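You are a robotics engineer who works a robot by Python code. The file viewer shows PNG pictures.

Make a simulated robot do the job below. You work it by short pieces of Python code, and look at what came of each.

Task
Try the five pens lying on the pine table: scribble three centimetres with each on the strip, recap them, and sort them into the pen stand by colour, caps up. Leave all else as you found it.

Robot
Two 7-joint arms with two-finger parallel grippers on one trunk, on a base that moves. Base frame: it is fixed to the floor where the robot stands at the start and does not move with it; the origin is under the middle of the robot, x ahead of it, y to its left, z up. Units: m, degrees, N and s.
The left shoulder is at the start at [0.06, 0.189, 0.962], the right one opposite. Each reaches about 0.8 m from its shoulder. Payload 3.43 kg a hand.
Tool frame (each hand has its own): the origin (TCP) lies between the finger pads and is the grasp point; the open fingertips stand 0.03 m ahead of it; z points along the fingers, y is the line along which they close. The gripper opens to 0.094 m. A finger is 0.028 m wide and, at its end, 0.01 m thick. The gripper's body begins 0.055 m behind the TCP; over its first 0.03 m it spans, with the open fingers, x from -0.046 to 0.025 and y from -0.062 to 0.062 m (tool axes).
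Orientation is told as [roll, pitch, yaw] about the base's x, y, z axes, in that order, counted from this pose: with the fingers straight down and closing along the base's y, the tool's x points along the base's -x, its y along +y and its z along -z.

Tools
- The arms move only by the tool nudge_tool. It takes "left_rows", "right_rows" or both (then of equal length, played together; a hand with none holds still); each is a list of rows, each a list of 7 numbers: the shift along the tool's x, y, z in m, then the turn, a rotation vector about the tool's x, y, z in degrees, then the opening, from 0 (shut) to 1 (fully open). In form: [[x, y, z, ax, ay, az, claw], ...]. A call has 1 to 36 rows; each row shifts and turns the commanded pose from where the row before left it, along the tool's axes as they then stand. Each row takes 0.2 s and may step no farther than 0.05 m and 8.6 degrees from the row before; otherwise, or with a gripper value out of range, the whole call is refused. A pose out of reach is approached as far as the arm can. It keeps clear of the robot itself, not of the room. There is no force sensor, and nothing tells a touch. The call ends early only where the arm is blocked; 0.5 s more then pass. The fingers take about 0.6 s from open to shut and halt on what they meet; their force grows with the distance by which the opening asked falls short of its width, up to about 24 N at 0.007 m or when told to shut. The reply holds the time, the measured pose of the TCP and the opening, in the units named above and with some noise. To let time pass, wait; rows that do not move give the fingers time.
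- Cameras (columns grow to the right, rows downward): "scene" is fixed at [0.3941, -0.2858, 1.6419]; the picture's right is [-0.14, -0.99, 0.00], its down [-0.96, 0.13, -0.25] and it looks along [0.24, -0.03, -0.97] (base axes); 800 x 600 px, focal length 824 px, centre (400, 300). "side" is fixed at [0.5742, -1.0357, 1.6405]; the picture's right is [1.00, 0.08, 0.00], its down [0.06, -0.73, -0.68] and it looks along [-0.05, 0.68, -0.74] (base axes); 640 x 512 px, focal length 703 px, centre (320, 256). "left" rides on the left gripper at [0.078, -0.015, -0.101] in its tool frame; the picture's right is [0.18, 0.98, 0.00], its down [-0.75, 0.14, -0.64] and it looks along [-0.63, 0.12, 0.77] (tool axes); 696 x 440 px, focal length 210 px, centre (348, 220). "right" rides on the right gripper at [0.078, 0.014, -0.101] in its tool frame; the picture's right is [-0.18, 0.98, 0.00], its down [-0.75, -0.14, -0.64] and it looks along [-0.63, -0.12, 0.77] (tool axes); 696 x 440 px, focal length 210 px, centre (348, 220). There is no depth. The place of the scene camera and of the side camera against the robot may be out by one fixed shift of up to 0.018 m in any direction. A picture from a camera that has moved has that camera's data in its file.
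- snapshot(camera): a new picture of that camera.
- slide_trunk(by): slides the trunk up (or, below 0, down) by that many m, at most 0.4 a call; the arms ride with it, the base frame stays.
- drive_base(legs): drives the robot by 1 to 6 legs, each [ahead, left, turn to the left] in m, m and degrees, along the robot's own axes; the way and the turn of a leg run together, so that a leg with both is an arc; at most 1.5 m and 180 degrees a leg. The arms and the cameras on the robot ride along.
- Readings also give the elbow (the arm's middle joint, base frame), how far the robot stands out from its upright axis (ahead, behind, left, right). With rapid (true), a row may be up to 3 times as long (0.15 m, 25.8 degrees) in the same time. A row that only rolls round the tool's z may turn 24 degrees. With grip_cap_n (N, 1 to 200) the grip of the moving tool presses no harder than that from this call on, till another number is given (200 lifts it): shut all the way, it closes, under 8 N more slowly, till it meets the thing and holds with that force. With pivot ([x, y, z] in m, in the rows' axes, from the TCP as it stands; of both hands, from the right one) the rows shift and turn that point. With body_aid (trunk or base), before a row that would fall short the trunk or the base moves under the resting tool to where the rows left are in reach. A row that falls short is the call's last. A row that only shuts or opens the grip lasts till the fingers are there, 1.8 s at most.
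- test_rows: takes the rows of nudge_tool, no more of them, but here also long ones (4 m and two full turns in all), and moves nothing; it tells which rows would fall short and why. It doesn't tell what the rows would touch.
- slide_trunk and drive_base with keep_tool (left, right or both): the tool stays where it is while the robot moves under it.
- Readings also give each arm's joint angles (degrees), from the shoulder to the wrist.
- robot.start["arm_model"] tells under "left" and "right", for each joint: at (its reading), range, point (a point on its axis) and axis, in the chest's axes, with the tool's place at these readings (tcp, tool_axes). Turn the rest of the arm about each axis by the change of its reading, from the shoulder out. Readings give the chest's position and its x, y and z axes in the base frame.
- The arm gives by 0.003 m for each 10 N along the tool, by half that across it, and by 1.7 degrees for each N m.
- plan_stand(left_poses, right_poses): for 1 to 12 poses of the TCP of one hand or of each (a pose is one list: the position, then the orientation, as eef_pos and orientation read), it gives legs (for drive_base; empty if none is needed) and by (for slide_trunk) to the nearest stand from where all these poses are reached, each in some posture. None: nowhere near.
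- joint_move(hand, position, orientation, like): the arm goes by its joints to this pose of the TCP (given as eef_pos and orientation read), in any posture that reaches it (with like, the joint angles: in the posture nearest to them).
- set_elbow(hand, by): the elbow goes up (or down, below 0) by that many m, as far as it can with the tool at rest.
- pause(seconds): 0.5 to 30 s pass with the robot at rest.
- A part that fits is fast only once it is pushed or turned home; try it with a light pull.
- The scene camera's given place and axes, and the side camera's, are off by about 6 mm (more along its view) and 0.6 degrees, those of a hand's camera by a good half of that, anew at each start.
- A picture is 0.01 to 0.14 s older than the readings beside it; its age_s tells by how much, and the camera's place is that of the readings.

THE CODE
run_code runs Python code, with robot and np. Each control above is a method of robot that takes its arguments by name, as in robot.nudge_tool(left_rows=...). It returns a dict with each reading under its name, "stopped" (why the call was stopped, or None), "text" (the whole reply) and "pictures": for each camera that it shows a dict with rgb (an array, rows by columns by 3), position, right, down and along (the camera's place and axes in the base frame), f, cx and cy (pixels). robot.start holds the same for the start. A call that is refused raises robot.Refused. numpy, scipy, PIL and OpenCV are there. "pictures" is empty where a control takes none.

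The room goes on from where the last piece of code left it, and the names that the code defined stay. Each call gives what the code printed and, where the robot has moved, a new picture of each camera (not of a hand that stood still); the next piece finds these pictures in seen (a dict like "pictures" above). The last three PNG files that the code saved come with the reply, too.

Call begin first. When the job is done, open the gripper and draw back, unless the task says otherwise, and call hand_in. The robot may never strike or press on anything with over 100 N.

Request:
begin()

```text
The code runs in /workdir/runs/start0.
time: 0.0
left_eef_pos: [0.4132, 0.0103, 0.8972]
left_orientation: [0.0, 0.0, -0.1]
left_grip_width: 0.0941
left_joint angles: [-26.8, 16.9, 13.3, 95.8, 0.0, 54.0, 26.8]
left_elbow: [0.2005, 0.1187, 1.2311]
right_eef_pos: [0.3041, -0.3673, 0.9439]
right_orientation: [0.0, 0.2, 0.1]
right_grip_width: 0.0941
right_joint angles: [35.9, 6.4, -3.6, 122.1, 0.0, 55.0, -35.9]
right_elbow: [0.1093, -0.2231, 1.2781]
trunk travel left (down, up): [-0.534, 0.456]
robot x, y, heading: [-0.0013, -0.0013, 0.1]
stands out: [0.465, 0.23, 0.276, 0.429]
chest position: [0.0007, -0.0011, 0.9623]
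chest axes: [[1.0, 0.0, -0.001], [0.0, 1.0, 0.0009], [0.001, -0.0009, 1.0]]
at 0 s; pictures: scene, right, left, side
```

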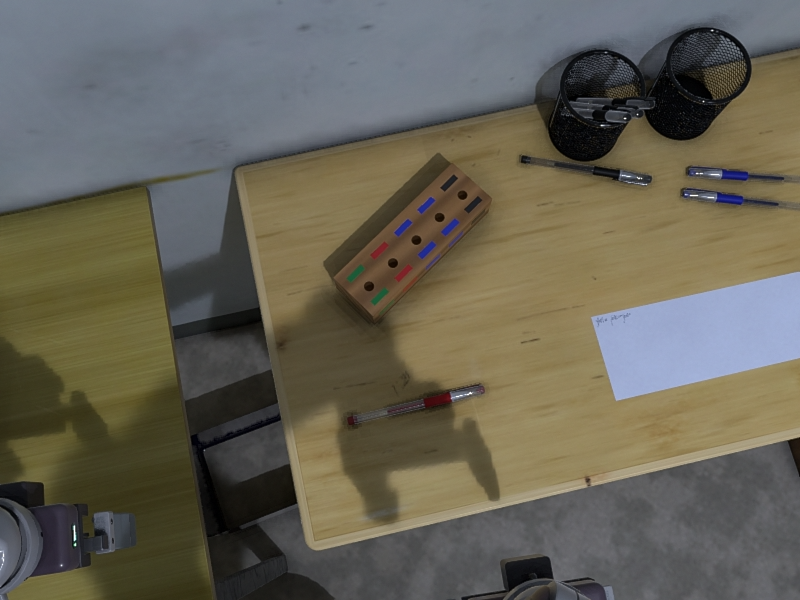

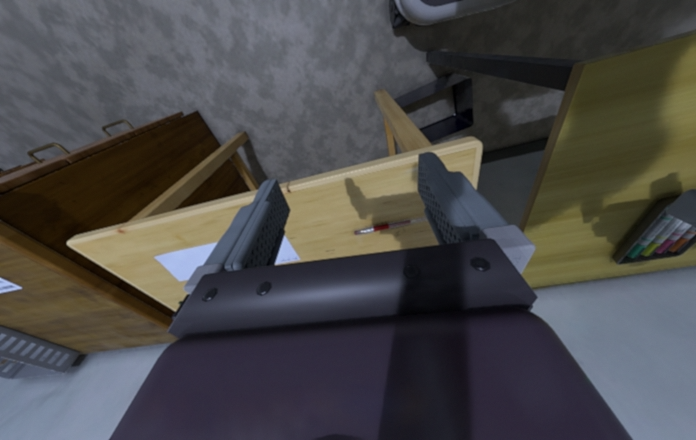

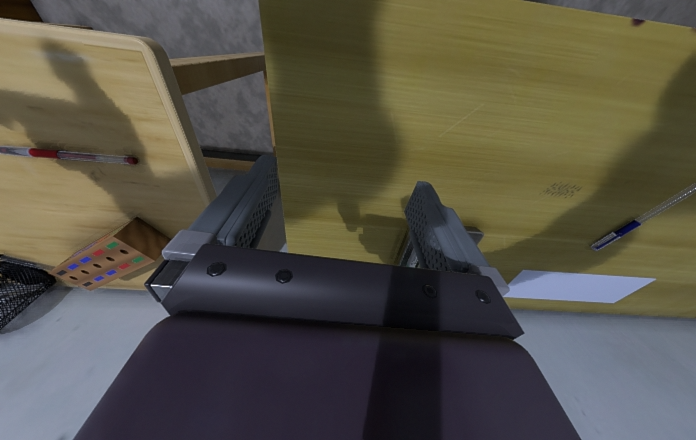

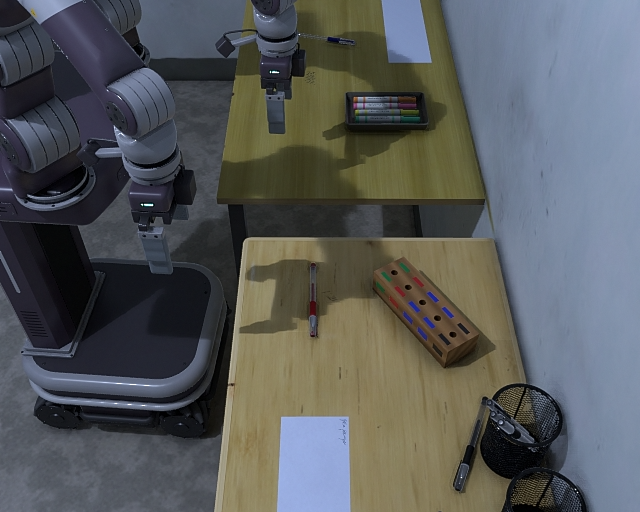

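```python
import json, pprint
from PIL import Image
print(robot.start.keys())
print(robot.start['text'])
pprint.pprint(robot.start['arm_model'])
for k,p in robot.start['pictures'].items():
    print(k,{a:b for a,b in p.items() if a!='rgb'})
P=robot.start['pictures']
def crop(p,box,s,name):
    im=Image.fromarray(p['rgb'] if isinstance(p,dict) else p).crop(box)
    im=im.resize((int(im.width*s),int(im.height*s)),Image.LANCZOS); im.save(name)
crop(P['scene'],(500,20,800,240),4,'a.png')
crop(P['scene'],(300,140,520,450),4,'b.png')
crop(P['side'],(260,230,600,512),3.5,'c.png')
```

```text
dict_keys(['stopped', 'text', 'time', 'left_eef_pos', 'left_orientation', 'left_grip_width', 'left_joint angles', 'left_elbow', 'right_eef_pos', 'right_orientation', 'right_grip_width', 'right_joint angles', 'right_elbow', 'trunk travel left (down, up)', 'robot x, y, heading', 'stands out', 'chest position', 'chest axes', 'pictures', 'arm_model'])
time: 0.0
left_eef_pos: [0.4132, 0.0103, 0.8972]
left_orientation: [0.0, 0.0, -0.1]
left_grip_width: 0.0941
left_joint angles: [-26.8, 16.9, 13.3, 95.8, 0.0, 54.0, 26.8]
left_elbow: [0.2005, 0.1187, 1.2311]
right_eef_pos: [0.3041, -0.3673, 0.9439]
right_orientation: [0.0, 0.2, 0.1]
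right_grip_width: 0.0941
right_joint angles: [35.9, 6.4, -3.6, 122.1, 0.0, 55.0, -35.9]
right_elbow: [0.1093, -0.2231, 1.2781]
trunk travel left (down, up): [-0.534, 0.456]
robot x, y, heading: [-0.0013, -0.0013, 0.1]
stands out: [0.465, 0.23, 0.276, 0.429]
chest position: [0.0007, -0.0011, 0.9623]
chest axes: [[1.0, 0.0, -0.001], [0.0, 1.0, 0.0009], [0.001, -0.0009, 1.0]]
{'left': {'at': [-26.77, 16.86, 13.27, 95.81, 0.0, 54.05, 26.77],
          'axis': [[-0.001, 0.0009, 1.0],
                   [0.4504, 0.8928, -0.0003],
                   [0.4504, 0.8928, -0.0003],
                   [0.4504, 0.8928, -0.0003],
                   [-0.7235, 0.3652, 0.5859],
                   [0.4504, 0.8928, -0.0003],
                   [-0.0012, 0.0009, 1.0]],
          'point': [[0.0591, 0.1896, -0.0997],
                    [0.059, 0.1897, 0.0003],
                    [0.1, 0.1691, 0.1523],
                    [0.1978, 0.1198, 0.2723],
                    [0.2785, 0.079, 0.2497],
                    [0.4116, 0.0119, 0.142],
                    [0.4117, 0.0118, 0.072]],
          'range': [[-129.0, 129.0],
                    [-18.0, 155.0],
                    [-26.0, 95.0],
                    [2.0, 147.0],
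                    [-164.0, 164.0],
                    [-115.0, 55.0],
                    [-172.0, 172.0]],
          'slides': [False, False, False, False, False, False, False],
          'tcp': [0.4119, 0.0117, -0.063],
          'tool_axes': [[-1.0, 0.0001, -0.0012],
                        [0.0001, 1.0, -0.0009],
                        [0.0012, -0.0009, -1.0]]},
 'right': {'at': [35.91, 6.44, -3.61, 122.15, -0.05, 55.0, -35.87],
           'axis': [[0.001, -0.0009, -1.0],
                    [0.5865, 0.8099, -0.0001],
                    [0.5865, 0.8099, -0.0001],
                    [0.5865, 0.8099, -0.0001],
                    [0.6642, -0.4811, -0.5722],
                    [0.5861, 0.8102, -0.0008],
                    [0.0009, -0.0016, -1.0]],
           'point': [[0.0591, -0.1881, -0.0994],
                     [0.059, -0.188, 0.0006],
                     [0.0733, -0.1983, 0.1584],
                     [0.1075, -0.2231, 0.3153],
                     [0.1811, -0.2763, 0.2942],
                     [0.3033, -0.3648, 0.189],
                     [0.3033, -0.3649, 0.119]],
           'range': [[-129.0, 129.0],
                     [-18.0, 155.0],
                     [-26.0, 95.0],
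                     [2.0, 147.0],
                     [-164.0, 164.0],
                     [-115.0, 55.0],
                     [-172.0, 172.0]],
           'slides': [False, False, False, False, False, False, False],
           'tcp': [0.3034, -0.3652, -0.016],
           'tool_axes': [[-1.0, 0.0003, -0.0009],
                         [0.0003, 1.0, -0.0016],
                         [0.0009, -0.0016, -1.0]]}}
scene {'position': array([ 0.3941, -0.2858,  1.6419]), 'right': array([-0.1391, -0.9903,  0.    ]), 'down': array([-0.9597,  0.1348, -0.2467]), 'along': array([ 0.2443, -0.0343, -0.9691]), 'f': 824.2, 'cx': 400.0, 'cy': 300.0, 'age_s': 0.132}
right {'position': array([ 0.2289, -0.3525,  1.0449]), 'right': array([0.1844, 0.9829, 0.0011]), 'down': array([ 0.7539, -0.1422,  0.6415]), 'along': array([ 0.6306, -0.1174, -0.7671]), 'f': 209.5, 'cx': 348.0, 'cy': 220.0, 'age_s': 0.095}
left {'position': array([ 0.3345, -0.0047,  0.9993]), 'right': array([-0.1842,  0.9829,  0.0018]), 'down': array([0.754 , 0.1402, 0.6417]), 'along': array([ 0.6305,  0.1196, -0.7669]), 'f': 209.5, 'cx': 348.0, 'cy': 220.0, 'age_s': 0.105}
side {'position': array([ 0.5742, -1.0357,  1.6405]), 'right': array([0.9971, 0.0766, 0.    ]), 'down': array([ 0.0564, -0.7335, -0.6773]), 'along': array([-0.0519,  0.6753, -0.7357]), 'f': 703.4, 'cx': 320.0, 'cy': 256.0, 'age_s': 0.129}
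at 0 s; pictures: a.png, b.png, c.png
```

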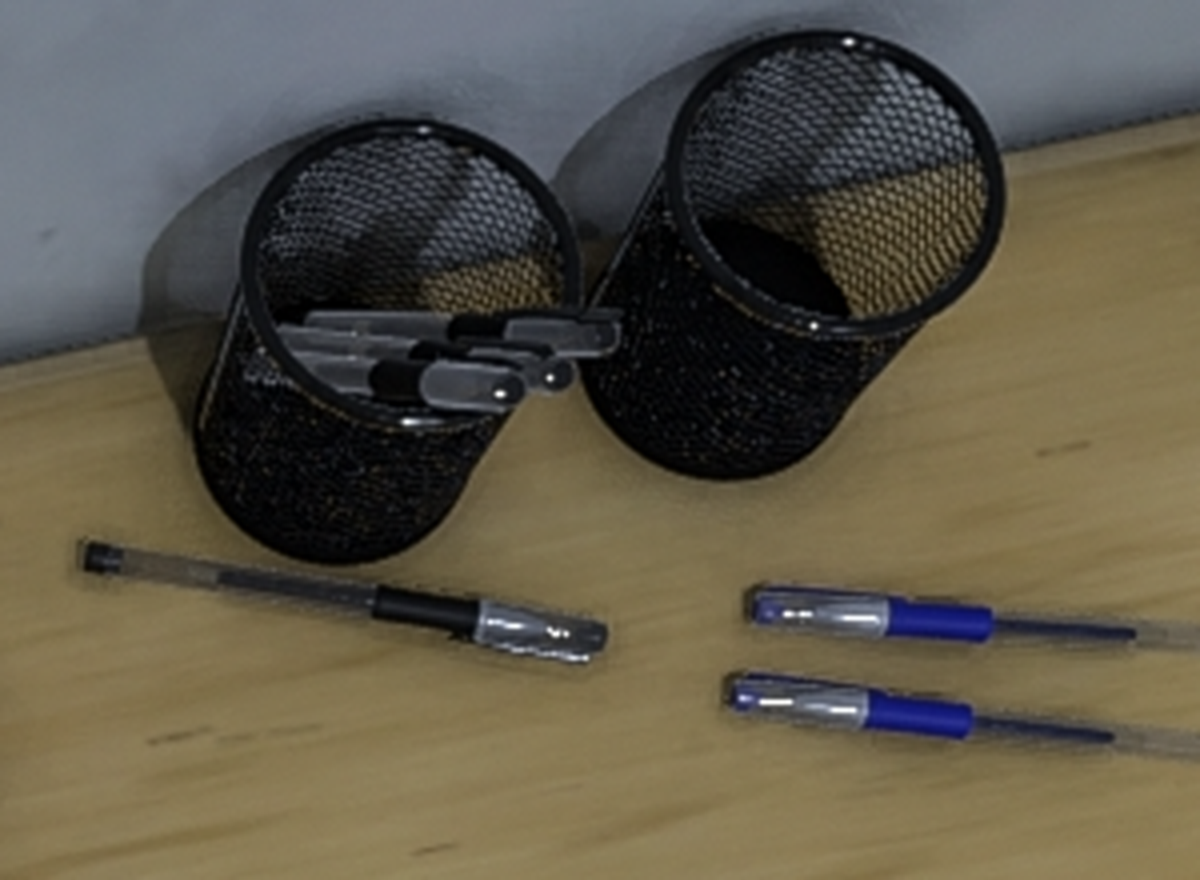

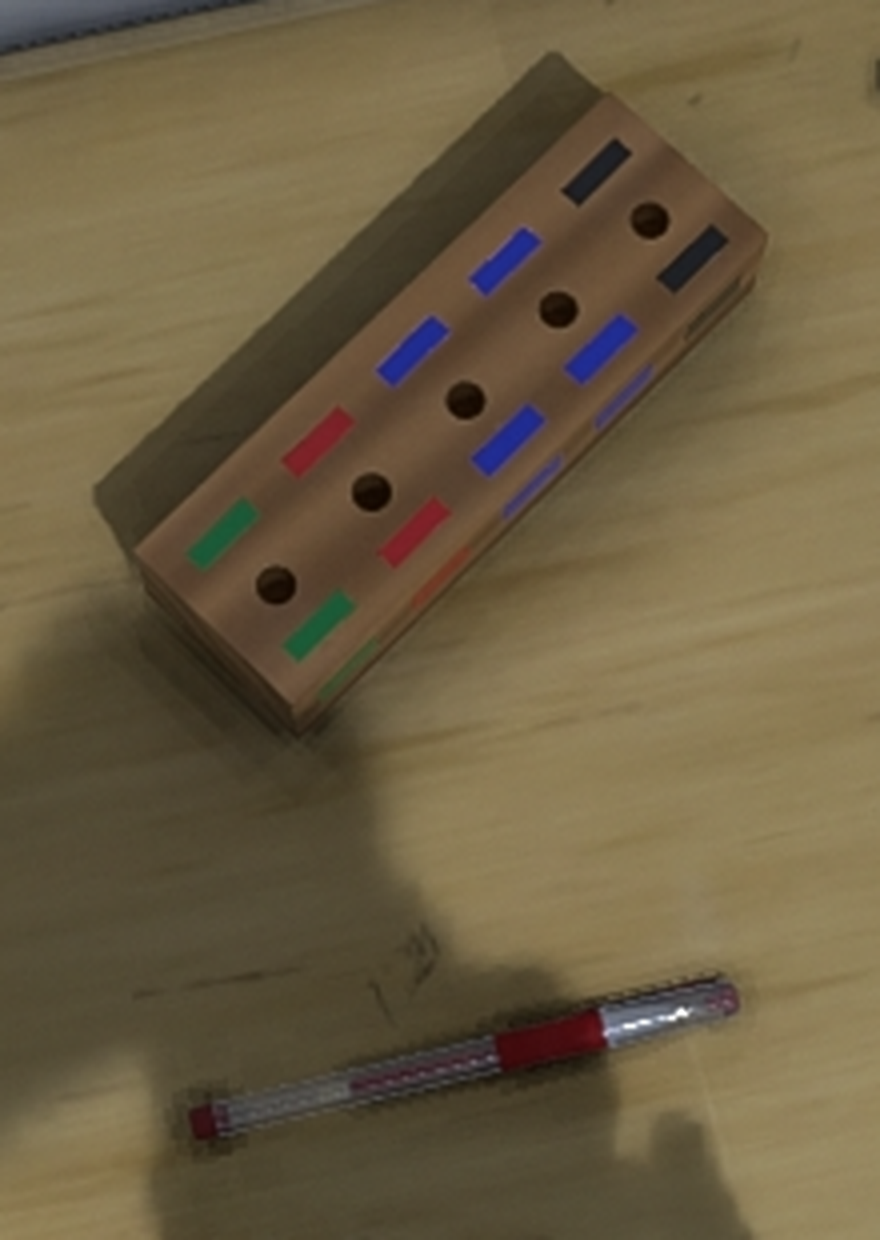

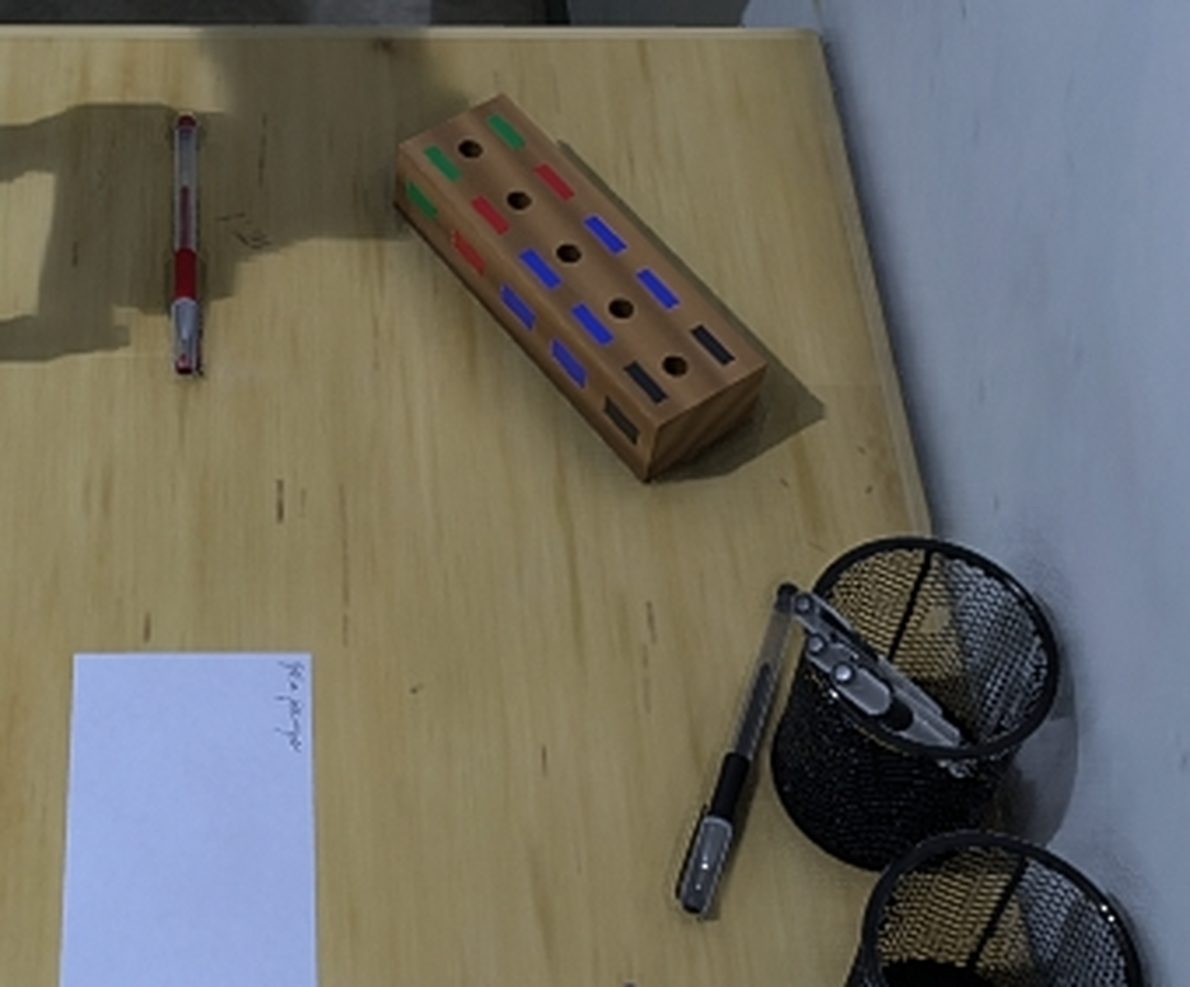

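```python
from scipy.spatial.transform import Rotation as Rot
np.set_printoptions(precision=4,suppress=True)
def ray(p,uv):
    d=p['along']+p['right']*(uv[0]-p['cx'])/p['f']+p['down']*(uv[1]-p['cy'])/p['f']
    return np.array(p['position'],float), d/np.linalg.norm(d)
def onz(p,uv,z):
    o,d=ray(p,uv); return o+d*(z-o[2])/d[2]
def proj(p,X):
    v=np.array(X)-p['position']; z=v@p['along']
    return np.array([p['cx']+p['f']*(v@p['right'])/z, p['cy']+p['f']*(v@p['down'])/z])
def tri(obs):
    A=np.zeros((3,3));b=np.zeros(3);L=[]
    for p,uv in obs:
        o,d=ray(p,uv);M=np.eye(3)-np.outer(d,d);A+=M;b+=M@o;L.append((o,M))
    X=np.linalg.solve(A,b)
    return X,[round(float(np.linalg.norm(M@(X-o))),4) for o,M in L]
S,D=P['scene'],P['side']
def sb(u,v): return (300+u/4,140+v/4)
def sa(u,v): return (500+u/4,20+v/4)
def sc(u,v): return (260+u/3.5,230+v/3.5)
for n,a,b in [('hg',sb(276,585),sc(470,149)),('hr',sb(371,492),sc(518,201)),('hb1',sb(465,400),sc(568,253)),('hb2',sb(558,310),sc(620,308)),('hk',sb(649,220),sc(675,366)),
 ('red end',sb(192,1123),sc(186,116)),('red cap',sb(738,997),sc(186,372)),('paper1',(591.5,317),sc(311,654)),('paper2',(616,400),sc(75,654)),('blk end',sa(85,556),sc(788,588)),('blk cap',sa(606,636),sc(692,910)),
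 ('corner top',sb(296,707),sc(398,146)),('corner top2',sb(768,235),sc(657,426)),('tabcorner',(235,167),(494,238)),('tabcorner2',(311,549),(243,238))]:
    print(n,*tri([(S,a),(D,b)]))
```

```text
hg [ 0.6323 -0.2843  0.7907] [0.0039, 0.0039]
hr [ 0.6544 -0.3132  0.79  ] [0.0036, 0.0036]
hb1 [ 0.6763 -0.3421  0.7906] [0.0034, 0.0034]
hb2 [ 0.6983 -0.3711  0.7906] [0.0033, 0.0033]
hk [ 0.7208 -0.4     0.7901] [0.0031, 0.0031]
red end [ 0.4974 -0.2426  0.7561] [0.0043, 0.0043]
red cap [ 0.5103 -0.393   0.7546] [0.0039, 0.0039]
paper1 [ 0.5733 -0.5251  0.7486] [0.003, 0.003]
paper2 [ 0.4781 -0.533   0.75  ] [0.0025, 0.0025]
blk end [ 0.7694 -0.4807  0.7509] [0.0022, 0.0022]
blk cap [ 0.722  -0.6246  0.7541] [0.0017, 0.0017]
corner top [ 0.5988 -0.2851  0.7907] [0.0044, 0.0044]
corner top2 [ 0.7117 -0.4317  0.7903] [0.003, 0.003]
tabcorner [ 0.8117 -0.1471  0.7426] [0.0041, 0.0041]
tabcorner2 [ 0.3707 -0.1886  0.7523] [0.0027, 0.0027]
at 0 s; pictures: none, as the robot has not moved
```

```python
import time
R_=P['right']
for n,uv,z in [('tab FR',(68,241),0.75),('tab FL',(481,141),0.75),('legL',(381,92),0),('legR',(243,135),0),('cab',(197,111),0),('paper',(155,256),.75),('redcap',(354,232),.755),('dark leg',(430,57),0)]:
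    print(n,onz(R_,uv,z))
for uv,z in [((228,330),0.2),((215,380),0.2),((205,430),0.0),((45,420),0.0),((100,222),0.8)]:
    print(uv,onz(D,uv,z))
for n,a,b in [('cup1rim',sa(412,275),sc(932,645)),('cup1 pen',sa(610,335),sc(803,603)),('cup1 pen3',sa(500,392),sc(843,673))]:
    print(n,*tri([(S,a),(D,b)]))
for n,a in [('b1cap',sa(750,605)),('b1',sa(1135,635)),('b2cap',sa(730,695)),('b2',sa(1112,738))]:
    print(n,onz(S,a,0.755))
print(onz(S,sa(835,182),0.845),onz(S,sa(1005,190),0.845))
crop(P['right'],(0,0,696,440),2,'a.png')
crop(P['side'],(0,0,320,460),3,'b.png')
print([m for m in dir(robot) if not m.startswith('_')])
```

```text
tab FR [ 0.4214 -0.9577  0.75  ]
tab FL [ 0.3644 -0.1887  0.75  ]
legL [ 0.4084 -0.2404  0.    ]
legR [ 0.465  -0.9139  0.    ]
cab [ 0.3289 -1.0656  0.    ]
paper [ 0.4935 -0.822   0.75  ]
redcap [ 0.4985 -0.3912  0.755 ]
dark leg [ 0.3248 -0.0405  0.    ]
(228, 330) [0.2593 0.0141 0.2   ]
(215, 380) [ 0.2528 -0.1352  0.2   ]
(205, 430) [ 0.2092 -0.1615  0.    ]
(45, 420) [-0.2126 -0.1649  0.    ]
(100, 222) [ 0.136  -0.2145  0.8   ]
cup1rim [ 0.7979 -0.5604  0.846 ] [0.0028, 0.0028]
cup1 pen [ 0.741  -0.5838  0.9083] [0.0002, 0.0002]
cup1 pen3 [ 0.7624 -0.5759  0.8475] [0.0047, 0.0047]
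b1cap [ 0.7236 -0.6678  0.755 ]
b1 [ 0.699  -0.7757  0.755 ]
b2cap [ 0.6972 -0.6559  0.755 ]
b2 [ 0.6692 -0.7612  0.755 ]
[ 0.8065 -0.6791  0.845 ] [ 0.7979 -0.7238  0.845 ]
['Refused', 'start']
at 0 s; pictures: a.png, b.png
```

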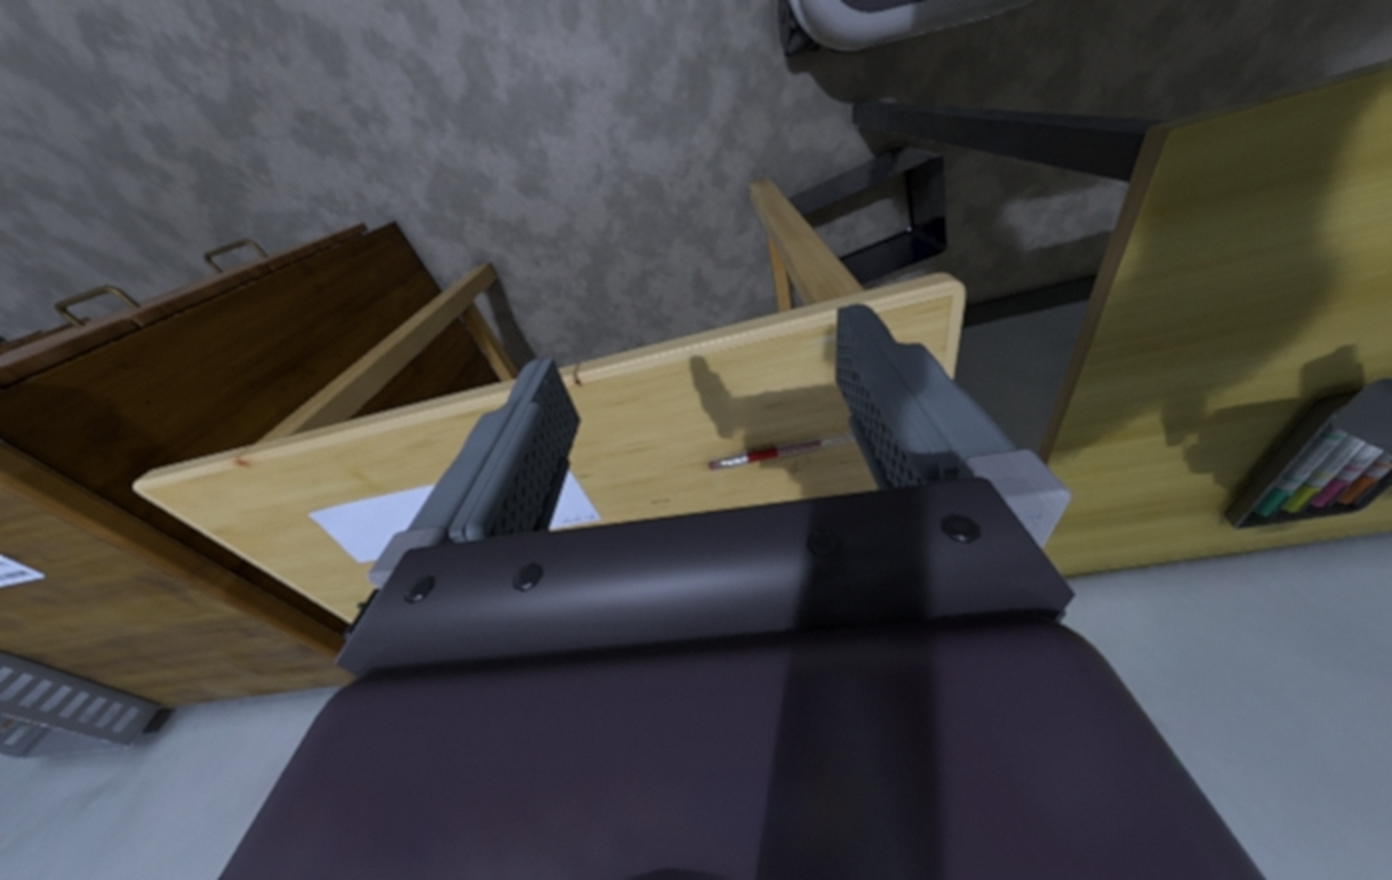

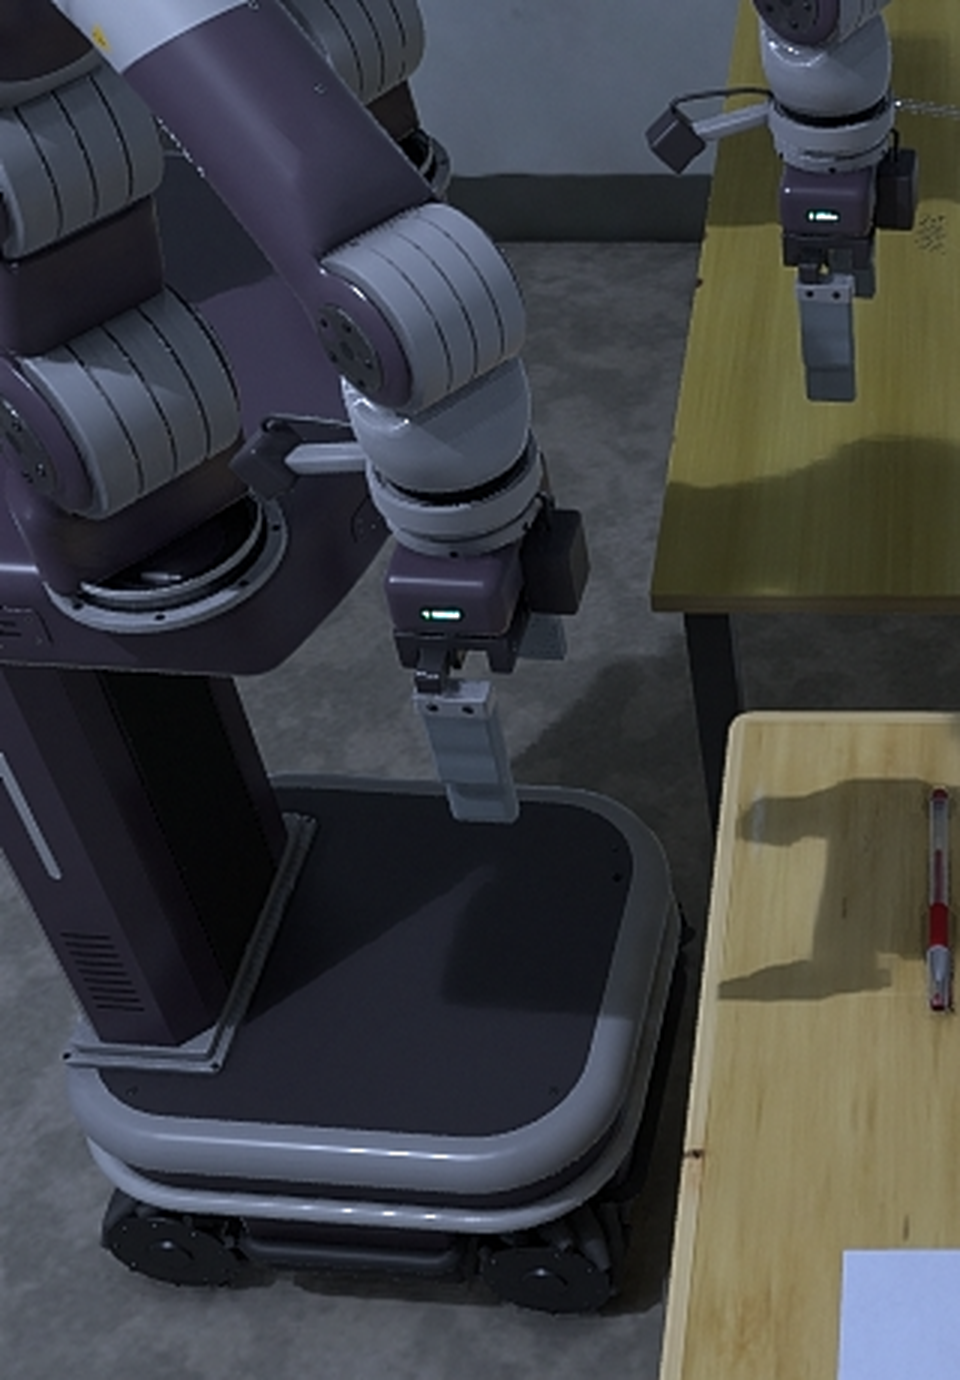

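```python
R0=np.diag([-1.,1,-1])
def o2R(o): return Rot.from_euler('xyz',o,degrees=True).as_matrix()@R0
def R2o(R): return Rot.from_matrix(R@R0.T).as_euler('xyz',degrees=True)
last=robot.start
def pose(h,r=None):
    r=r or last
    return np.array(r[h+'_eef_pos'],float),o2R(r[h+'_orientation'])
r=robot.slide_trunk(by=0.08); print(r['text'])
r=robot.drive_base(legs=[[0,-0.58,0]]); print(r['text']); last=r
```

```text
time: 1.5
left_eef_pos: [0.4138, 0.0088, 0.9776]
left_orientation: [0.1, 0.1, -0.1]
left_grip_width: 0.0941
left_joint angles: [-26.7, 16.8, 13.4, 95.6, 0.0, 54.2, 26.8]
left_elbow: [0.1997, 0.1199, 1.3134]
right_eef_pos: [0.3064, -0.3675, 1.024]
right_orientation: [0.1, 0.3, 0.1]
right_grip_width: 0.0941
right_joint angles: [35.9, 6.9, -4.3, 122.4, -0.1, 55.1, -35.8]
right_elbow: [0.1082, -0.2223, 1.3545]
trunk travel left (down, up): [-0.614, 0.376]
robot x, y, heading: [-0.0013, -0.0013, 0.1]
stands out: [0.466, 0.23, 0.276, 0.429]
chest position: [0.0016, -0.0002, 1.0417]
chest axes: [[1.0, 0.0, -0.0012], [0.0, 1.0, 0.0009], [0.0012, -0.0009, 1.0]]
time: 4.9
left_eef_pos: [0.4169, -0.5577, 0.9776]
left_orientation: [0.0, 0.1, 0.8]
left_grip_width: 0.0941
left_joint angles: [-26.7, 16.7, 13.4, 95.6, 0.0, 54.3, 26.7]
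left_elbow: [0.2009, -0.4531, 1.3139]
right_eef_pos: [0.3134, -0.9366, 1.0245]
right_orientation: [0.0, 0.1, 0.6]
right_grip_width: 0.0941
right_joint angles: [35.8, 6.8, -4.3, 122.4, -0.1, 55.2, -35.8]
right_elbow: [0.114, -0.7979, 1.3547]
trunk travel left (down, up): [-0.614, 0.376]
robot x, y, heading: [0.0021, -0.5754, 0.6]
stands out: [0.466, 0.23, 0.277, 0.427]
chest position: [0.0055, -0.5751, 1.0404]
chest axes: [[0.9999, 0.0124, -0.001], [-0.0124, 0.9999, 0.0], [0.001, 0.0, 1.0]]
at 5 s; pictures: scene, right, left, side
```

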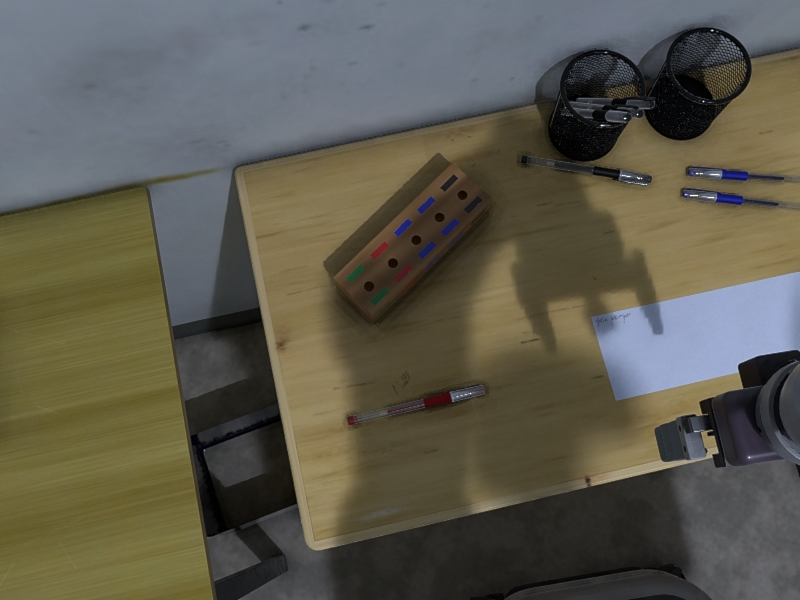

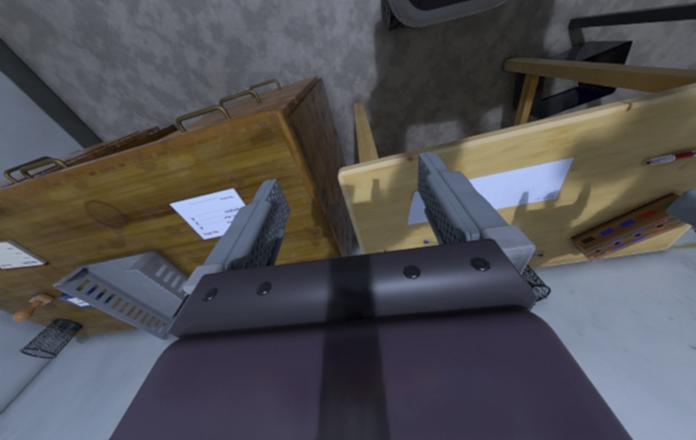

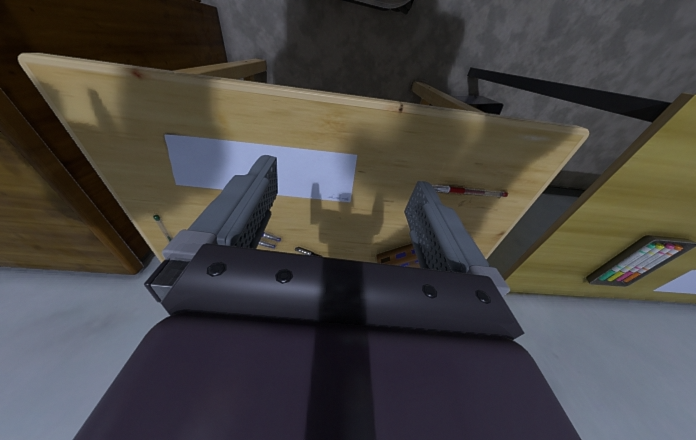

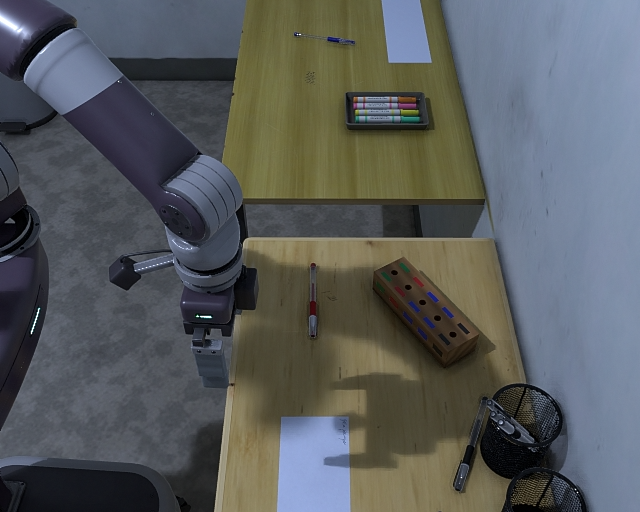

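```python
t0=time.time()
rs=[robot.snapshot(camera='left') for i in range(8)]
print(time.time()-t0)
print(rs[0].keys()); print(rs[0]['text'])
for k in ['left_eef_pos','left_orientation','right_eef_pos','left_joint angles','chest position','robot x, y, heading','left_grip_width']:
    if k in rs[0]:
        a=np.array([r[k] for r in rs]); print(k,a.mean(0),a.std(0))
a=np.array([r['pictures']['left']['position'] for r in rs]); print(a.mean(0),a.std(0))
a=np.array([r['pictures']['left']['along'] for r in rs]); print(a.mean(0),a.std(0))
im=np.array([r['pictures']['left']['rgb'] for r in rs]).astype(float); print(im.std(0).mean())
print([r.get('time') for r in rs])
crop(im.mean(0).astype(np.uint8),(0,30,400,300),3.5,'a.png')
```

```text
4.820051431655884
dict_keys(['stopped', 'text', 'taken', 'pictures'])
taken
[ 0.3393 -0.5736  1.078 ] [0. 0. 0.]
[ 0.6274  0.1263 -0.7684] [0. 0. 0.]
3.9223136877317777
[None, None, None, None, None, None, None, None]
at 5 s; pictures: a.png
```

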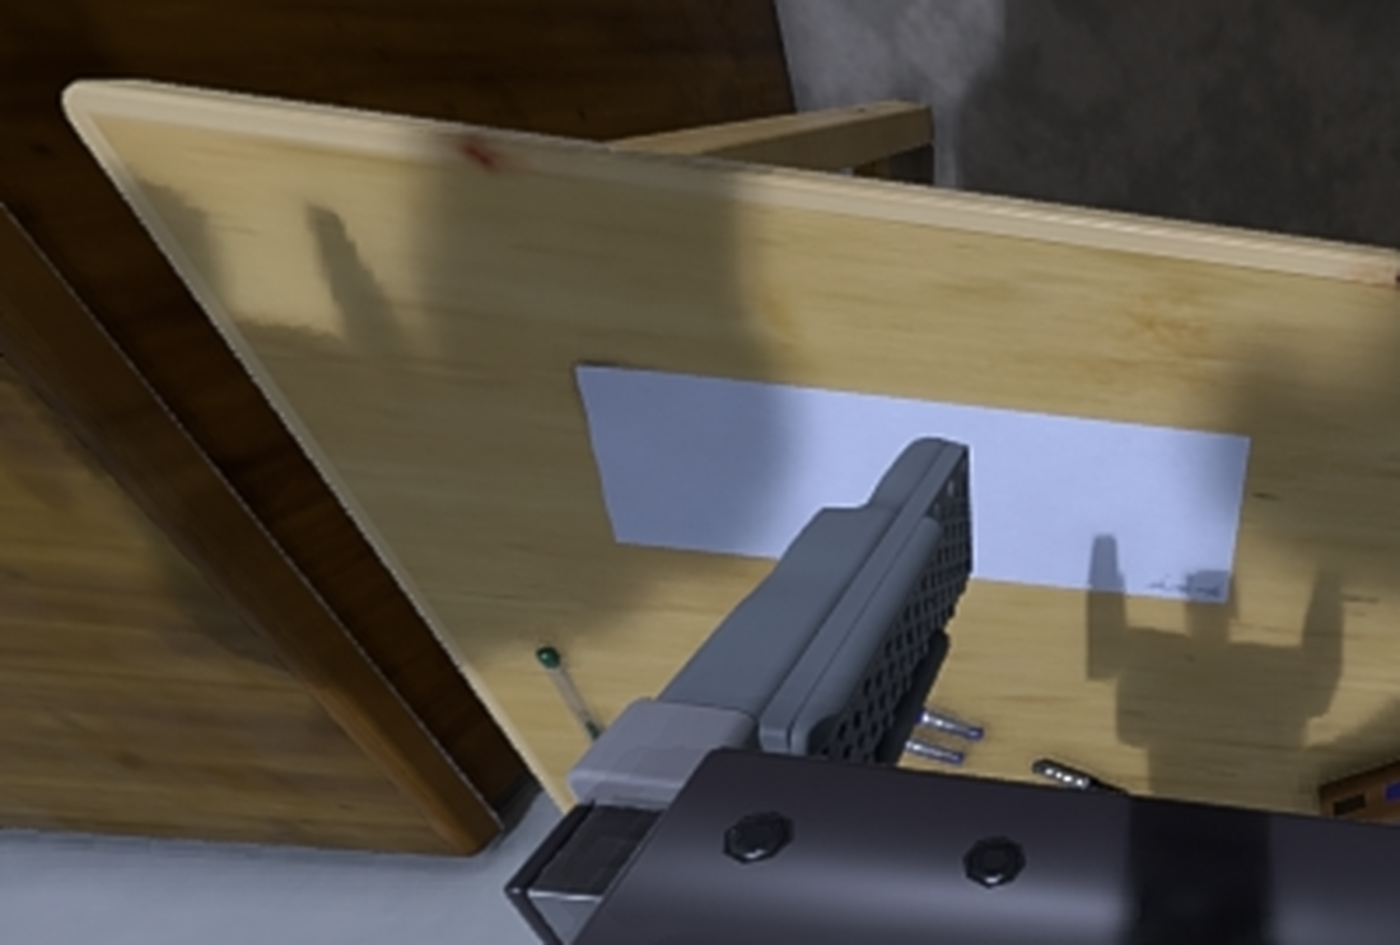

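```python
t0=time.time()
rs=[robot.pause(seconds=0.5) for i in range(10)]
print(time.time()-t0)
for k in ['left_eef_pos','left_orientation','right_eef_pos','right_orientation','left_joint angles','chest position','robot x, y, heading','left_grip_width']:
    a=np.array([r[k] for r in rs]); print(k,a.mean(0),a.std(0))
AM=robot.start['arm_model']
def fk(h,q,full=False):
    m=AM[h]; R=np.eye(3); t=np.zeros(3); pts=[];axs=[]
    for i in range(7):
        a=np.array(m['axis'][i]);a=a/np.linalg.norm(a);p=np.array(m['point'][i])
        pts.append(R@p+t);axs.append(R@a)
        Ri=Rot.from_rotvec(a*np.radians(q[i]-m['at'][i])).as_matrix()
        t=R@(p-Ri@p)+t; R=R@Ri
    T=Rot.from_matrix(np.array(m['tool_axes']).T).as_matrix()
    X=R@np.array(m['tcp'])+t
    return (X,R@T,np.array(pts),np.array(axs)) if full else (X,R@T)
def chest(r=None):
    r=r or last
    return np.array(r['chest position']),Rot.from_matrix(np.array(r['chest axes']).T).as_matrix()
def ik(h,p,R,q0,ch=None,it=80,marg=3):
    cp,cR=ch or chest(); p=cR.T@(np.array(p)-cp); R=cR.T@R
    rg=np.array(AM[h]['range']); q=np.array(q0,float)
    for k in range(it):
        X,T,pts,axs=fk(h,q,True)
        e=np.r_[p-X,0.3*Rot.from_matrix(R@T.T).as_rotvec()]
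        if np.linalg.norm(e)<2e-4: break
        J=np.vstack([np.cross(axs,X-pts).T,0.3*axs.T])
        w=np.ones(7)
        for _ in range(3):
            Jw=J*w; dq=np.degrees(Jw.T@np.linalg.solve(Jw@Jw.T+1e-4*np.eye(6),e))
            bad=((q<=rg[:,0]+marg+1e-6)&(dq<0))|((q>=rg[:,1]-marg-1e-6)&(dq>0))
            if not bad.any(): break
            w[bad]=0
        s=min(1,15/max(1e-9,np.abs(dq).max()))
        q=np.clip(q+s*dq,rg[:,0]+marg,rg[:,1]-marg)
    return q,np.linalg.norm(e)
last=rs[-1]
for h in ['left','right']:
    q=np.mean([r[h+'_joint angles'] for r in rs],0); X,T=fk(h,q); cp,cR=chest()
    print(cR@X+cp,R2o(cR@T))
```

```text
3.6127471923828125
left_eef_pos [ 0.4164 -0.5592  0.978 ] [0. 0. 0.]
left_orientation [0.1 0.1 0.8] [0. 0. 0.]
right_eef_pos [ 0.3139 -0.9376  1.0243] [0. 0. 0.]
right_orientation [0.1 0.1 0.6] [0. 0. 0.]
left_joint angles [-26.71  16.8   13.4   95.6    0.    54.3   26.8 ] [0.03 0.   0.   0.   0.   0.   0.  ]
chest position [ 0.0046 -0.5749  1.0414] [0. 0. 0.]
robot x, y, heading [ 0.0021 -0.5753  0.6   ] [0. 0. 0.]
left_grip_width 0.09409999999999999 1.3877787807814457e-17
[ 0.4164 -0.5576  0.9785] [0.0499 0.0864 0.8005]
[ 0.3125 -0.936   1.0252] [0.0636 0.0787 0.6104]
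at 10 s; pictures: scene, side
```

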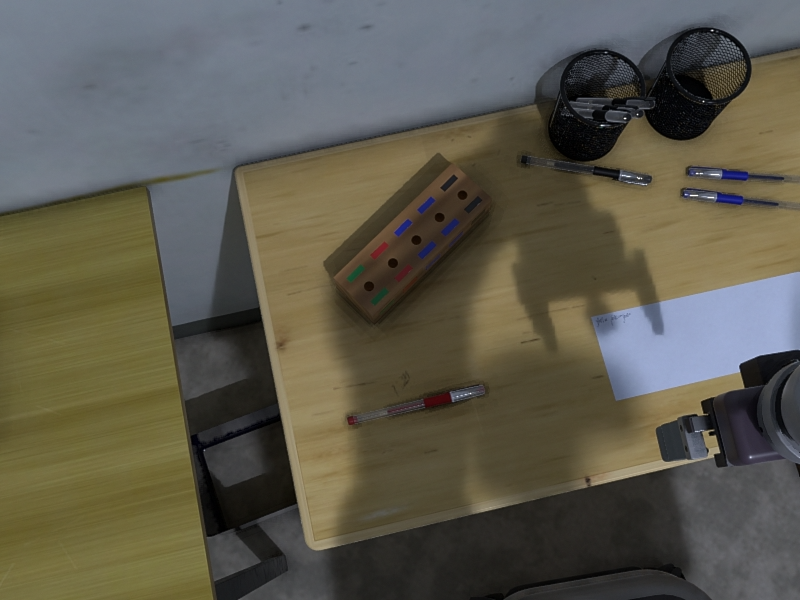

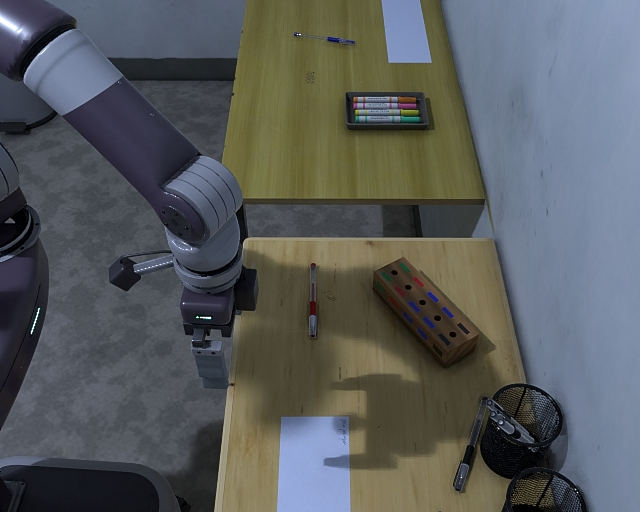

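```python
r=robot.slide_trunk(by=0.12)
r=robot.drive_base(legs=[[0.185,-0.005,-0.6]]); print(r['text']); last=r
cmd={}; grip={'left':1.0,'right':1.0}
def sync(h=None):
    for k in ([h] if h else ['left','right']):
        cmd[k]=pose(k)
def fkw(h,r=None):
    r=r or last
    X,T=fk(h,r[h+'_joint angles']); cp,cR=chest(r); return cR@X+cp,cR@T
def mkrows(h,tg,n,start=None):
    p0,Ra=start or cmd[h]; p1,Rb=tg[0],tg[1]; g=tg[2] if len(tg)>2 and tg[2] is not None else grip[h]
    rv=Rot.from_matrix(Ra.T@Rb).as_rotvec(); rows=[]; pp,Rp=p0,Ra
    for i in range(1,n+1):
        p=p0+(p1-p0)*i/n; R=Ra@Rot.from_rotvec(rv*i/n).as_matrix()
        rows.append([*map(float,Rp.T@(p-pp)),*map(float,np.degrees(rv/n)),float(g)]); pp,Rp=p,R
    return rows
def nsteps(h,tg,step,astep):
    p0,Ra=cmd[h]
    return max(1,int(np.ceil(np.linalg.norm(tg[0]-p0)/step-1e-9)),int(np.ceil(np.degrees(Rot.from_matrix(Ra.T@tg[1]).magnitude())/astep-1e-9)))
LOG=[]
def move(left=None,right=None,step=0.03,astep=7,quiet=False,test=False,**kw):
    global last
    T={h:(np.array(t[0],float),t[1],*t[2:]) for h,t in (('left',left),('right',right)) if t is not None}
    n=max(nsteps(h,t,step,astep) for h,t in T.items())
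    rows={h:mkrows(h,t,n) for h,t in T.items()}
    if test:
        n=min(n,36); rows={h:mkrows(h,t,n) for h,t in T.items()}
        r=robot.test_rows(**{h+'_rows':v for h,v in rows.items()}); print(r['text']); return r
    for i in range(0,n,36):
        r=robot.nudge_tool(**{h+'_rows':v[i:i+36] for h,v in rows.items()},**kw); last=r
        if r['stopped']:
            print('STOPPED',r['stopped']); print(r['text']); sync(); raise RuntimeError('stopped')
    for h,t in T.items():
        cmd[h]=(t[0],t[1])
        if len(t)>2 and t[2] is not None: grip[h]=t[2]
        p,R=pose(h); e=(p-t[0])*1000; ea=np.degrees(Rot.from_matrix(R@t[1].T).as_rotvec())
        LOG.append((h,t[0],t[1],r[h+'_joint angles'],p,R,r['chest position'],r['trunk travel left (down, up)']))
        if not quiet: print(h,'at',p,'err mm',e.round(1),'deg',ea.round(2),'fk err',((fkw(h)[0]-t[0])*1000).round(1),'w',r[h+'_grip_width'],'q',r[h+'_joint angles'],'chest z',r['chest position'][2])
    return r
sync()
r=move(left=([0.52,-0.38,1.0],o2R([0,0,0])),right=([0.55,-0.80,1.0],o2R([0,0,0])))
print(r['text'])
```

```text
time: 13.9
left_eef_pos: [0.6036, -0.5682, 1.0968]
left_orientation: [0.1, 0.2, 0.1]
left_grip_width: 0.0941
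left_joint angles: [-26.7, 16.9, 13.1, 95.8, 0.0, 54.3, 26.7]
left_elbow: [0.3912, -0.4583, 1.4321]
right_eef_pos: [0.4962, -0.946, 1.1431]
right_orientation: [-0.1, 0.2, -0.1]
right_grip_width: 0.0941
right_joint angles: [35.9, 7.4, -5.4, 122.9, -0.1, 55.2, -35.8]
right_elbow: [0.3016, -0.8042, 1.4754]
trunk travel left (down, up): [-0.733, 0.257]
robot x, y, heading: [0.1913, -0.581, -0.3]
stands out: [0.468, 0.23, 0.276, 0.429]
chest position: [0.1918, -0.581, 1.1606]
chest axes: [[1.0, 0.0002, -0.0021], [-0.0002, 1.0, 0.001], [0.0021, -0.001, 1.0]]
left at [ 0.5206 -0.3808  1.0003] err mm [ 0.6 -0.8  0.3] deg [0.1 0.1 0.1] fk err [ 0.6 -0.3  1.5] w 0.0941 q [2.1, 3.7, 28.4, 122.5, -0.1, 25.4, -2.0] chest z 1.1612
right at [ 0.5485 -0.7973  1.0021] err mm [-1.5  2.7  2.1] deg [ 0.3 -0.1  0. ] fk err [-1.6  1.5  3.5] w 0.0941 q [5.9, 18.8, 7.8, 128.2, 0.4, 25.0, -6.2] chest z 1.1612
time: 16.7
left_eef_pos: [0.5206, -0.3808, 1.0003]
left_orientation: [0.1, 0.1, 0.1]
left_grip_width: 0.0941
left_joint angles: [2.1, 3.7, 28.4, 122.5, -0.1, 25.4, -2.0]
left_elbow: [0.3718, -0.3865, 1.4382]
right_eef_pos: [0.5485, -0.7973, 1.0021]
right_orientation: [0.3, -0.1, 0.0]
right_grip_width: 0.0941
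right_joint angles: [5.9, 18.8, 7.8, 128.2, 0.4, 25.0, -6.2]
right_elbow: [0.3984, -0.7816, 1.4397]
left joints allow a turn about the tool's z of: [170.0, -170.0]
right joints allow a turn about the tool's z of: [180.0, -160.0]
trunk travel left (down, up): [-0.733, 0.257]
robot x, y, heading: [0.1911, -0.581, -0.3]
stands out: [0.406, 0.23, 0.261, 0.281]
chest position: [0.1904, -0.5801, 1.1612]
chest axes: [[1.0, 0.0002, -0.0011], [-0.0002, 1.0, 0.0001], [0.0011, -0.0001, 1.0]]
at 17 s; pictures: scene, right, left, side
```

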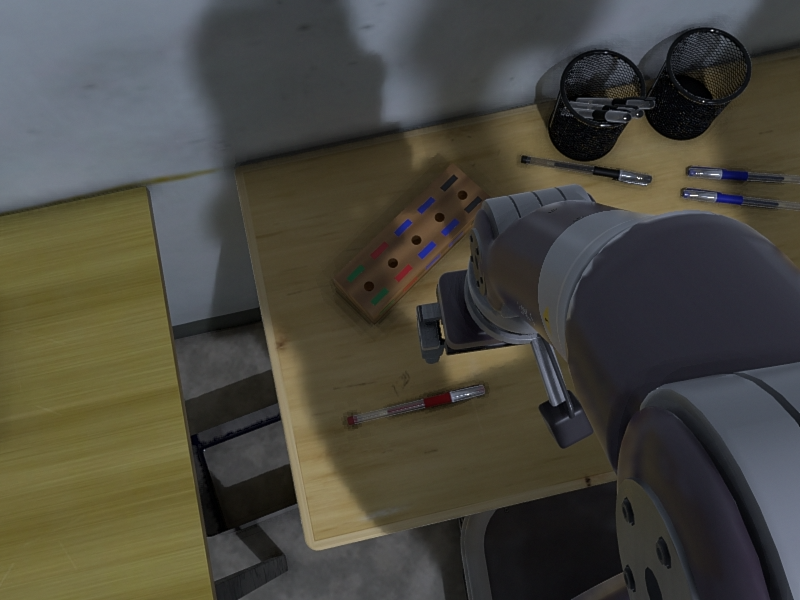

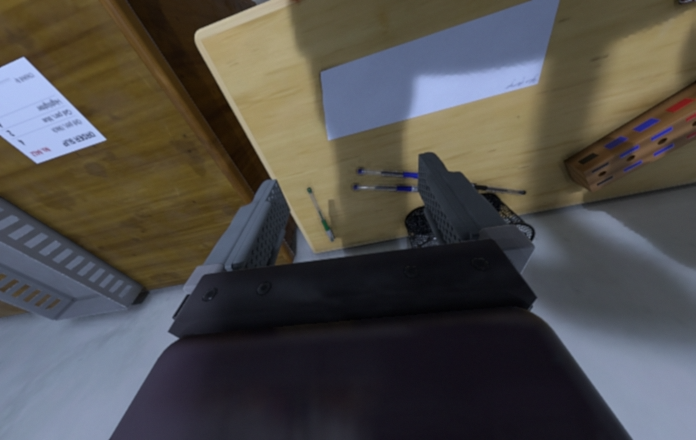

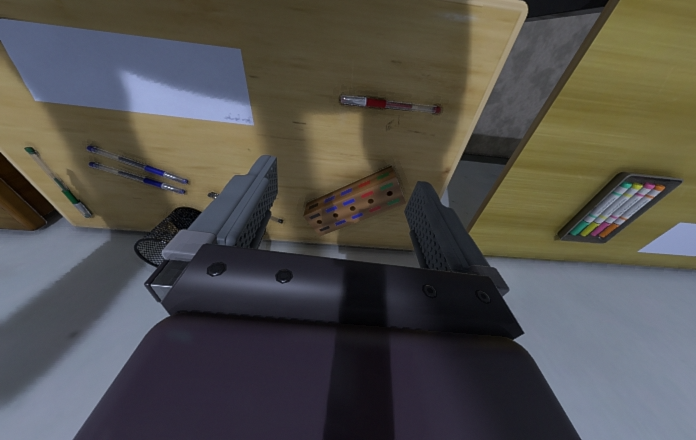

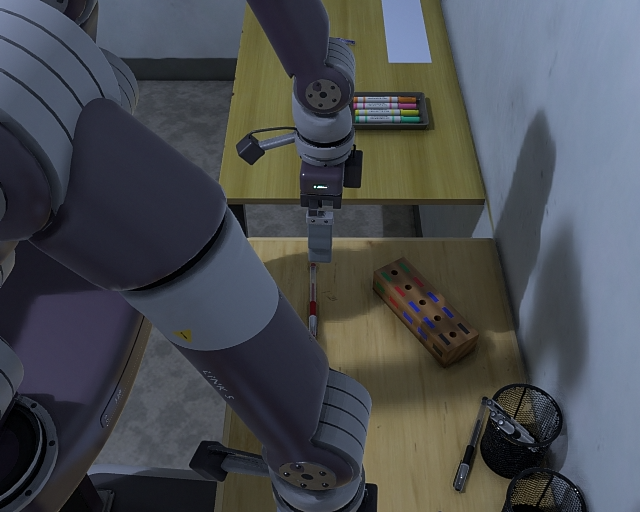

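```python
def shot(cam,n=3):
    ps=[robot.snapshot(camera=cam)['pictures'][cam] for i in range(n)]
    p=dict(ps[-1]); p['rgb']=np.mean([q['rgb'] for q in ps],0).round().astype(np.uint8); p['cam']=cam
    if cam in('left','right'):
        p['tool']=pose(cam); p['fk']=fkw(cam); p['cmd']=cmd[cam]; p['q']=last[cam+'_joint angles']
    return p
def sheet(ims,name,cols=2):
    w=max(i.width for i in ims);h=max(i.height for i in ims);rows=(len(ims)+cols-1)//cols
    o=Image.new('RGB',(w*cols,h*rows))
    for k,i in enumerate(ims): o.paste(i,((k%cols)*w,(k//cols)*h))
    o.save(name)
def cr(p,box,s=1,gain=1):
    a=p['rgb'] if isinstance(p,dict) else p
    if gain!=1: a=np.clip(a*float(gain),0,255).astype(np.uint8)
    im=Image.fromarray(a).crop(tuple(int(b) for b in box))
    return im.resize((int(im.width*s),int(im.height*s)),Image.BICUBIC)
VL=[]
for p,o in [([0.66,-0.34,0.92],[0,-10,0]),([0.68,-0.33,0.87],[0,-15,35]),([0.66,-0.29,0.88],[0,-10,80]),([0.70,-0.37,0.93],[0,-20,10]),([0.68,-0.39,0.88],[0,-15,-45]),([0.66,-0.41,0.90],[0,-5,-90]),([0.62,-0.34,0.86],[0,-35,0]),([0.60,-0.34,0.98],[0,-30,20])]:
    move(left=(p,o2R(o))); last=robot.pause(seconds=0.5); VL.append(shot('left'))
sheet([cr(v,(0,0,696,300)) for v in VL],'a.png')
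```

```text
left at [ 0.6591 -0.3417  0.9208] err mm [-0.9 -1.7  0.8] deg [-0.1  -0.1  -0.02] fk err [-1.6  0.7  1.6] w 0.0941 q [7.7, 29.0, 29.4, 96.3, 5.6, 15.4, -12.9] chest z 1.1606
left at [ 0.6816 -0.3304  0.872 ] err mm [ 1.6 -0.4  2. ] deg [-0.02 -0.14  0.07] fk err [-0.5  0.7  1.7] w 0.0941 q [4.4, 30.1, 46.8, 78.1, -32.9, 14.0, 61.9] chest z 1.1606
left at [ 0.6606 -0.2904  0.8804] err mm [ 0.6 -0.4  0.4] deg [-0.12 -0.08 -0.02] fk err [-0.7  1.5  1.1] w 0.0941 q [9.3, 30.6, 46.2, 73.1, -20.2, 28.0, 88.4] chest z 1.1606
left at [ 0.6989 -0.3708  0.9311] err mm [-1.1 -0.8  1.1] deg [-0.02 -0.41  0.17] fk err [-1.8 -0.2  1.2] w 0.0941 q [1.1, 25.5, 36.4, 91.0, -24.1, 7.4, 32.4] chest z 1.1606
left at [ 0.6804 -0.3897  0.8807] err mm [0.4 0.3 0.7] deg [-0.21 -0.07 -0.13] fk err [-2.8  1.4  0.9] w 0.0941 q [5.7, 26.1, 52.9, 72.3, 32.6, 22.2, -80.5] chest z 1.1606
left at [ 0.6584 -0.4113  0.9015] err mm [-1.6 -1.3  1.5] deg [-0.1  -0.1  -0.29] fk err [-2.3  0.1  2.6] w 0.0941 q [-0.2, 25.7, 48.3, 72.8, 9.6, 33.3, -98.2] chest z 1.1606
left at [ 0.6203 -0.3393  0.8607] err mm [0.3 0.7 0.7] deg [-0.08 -0.4  -0.06] fk err [-1.2  0.6  2. ] w 0.0941 q [11.4, -2.9, 96.2, 70.6, 160.0, 19.9, -170.5] chest z 1.1643
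left at [ 0.6122 -0.3374  0.8988] err mm [ 12.2   2.6 -81.2] deg [ -0.13  -3.53 -14.07] fk err [ 11.6   2.8 -80.8] w 0.0941 q [9.9, -15.1, 96.3, 76.9, 165.0, 11.8, -168.3] chest z 1.1648
at 38 s; pictures: scene, left, side, a.png
```

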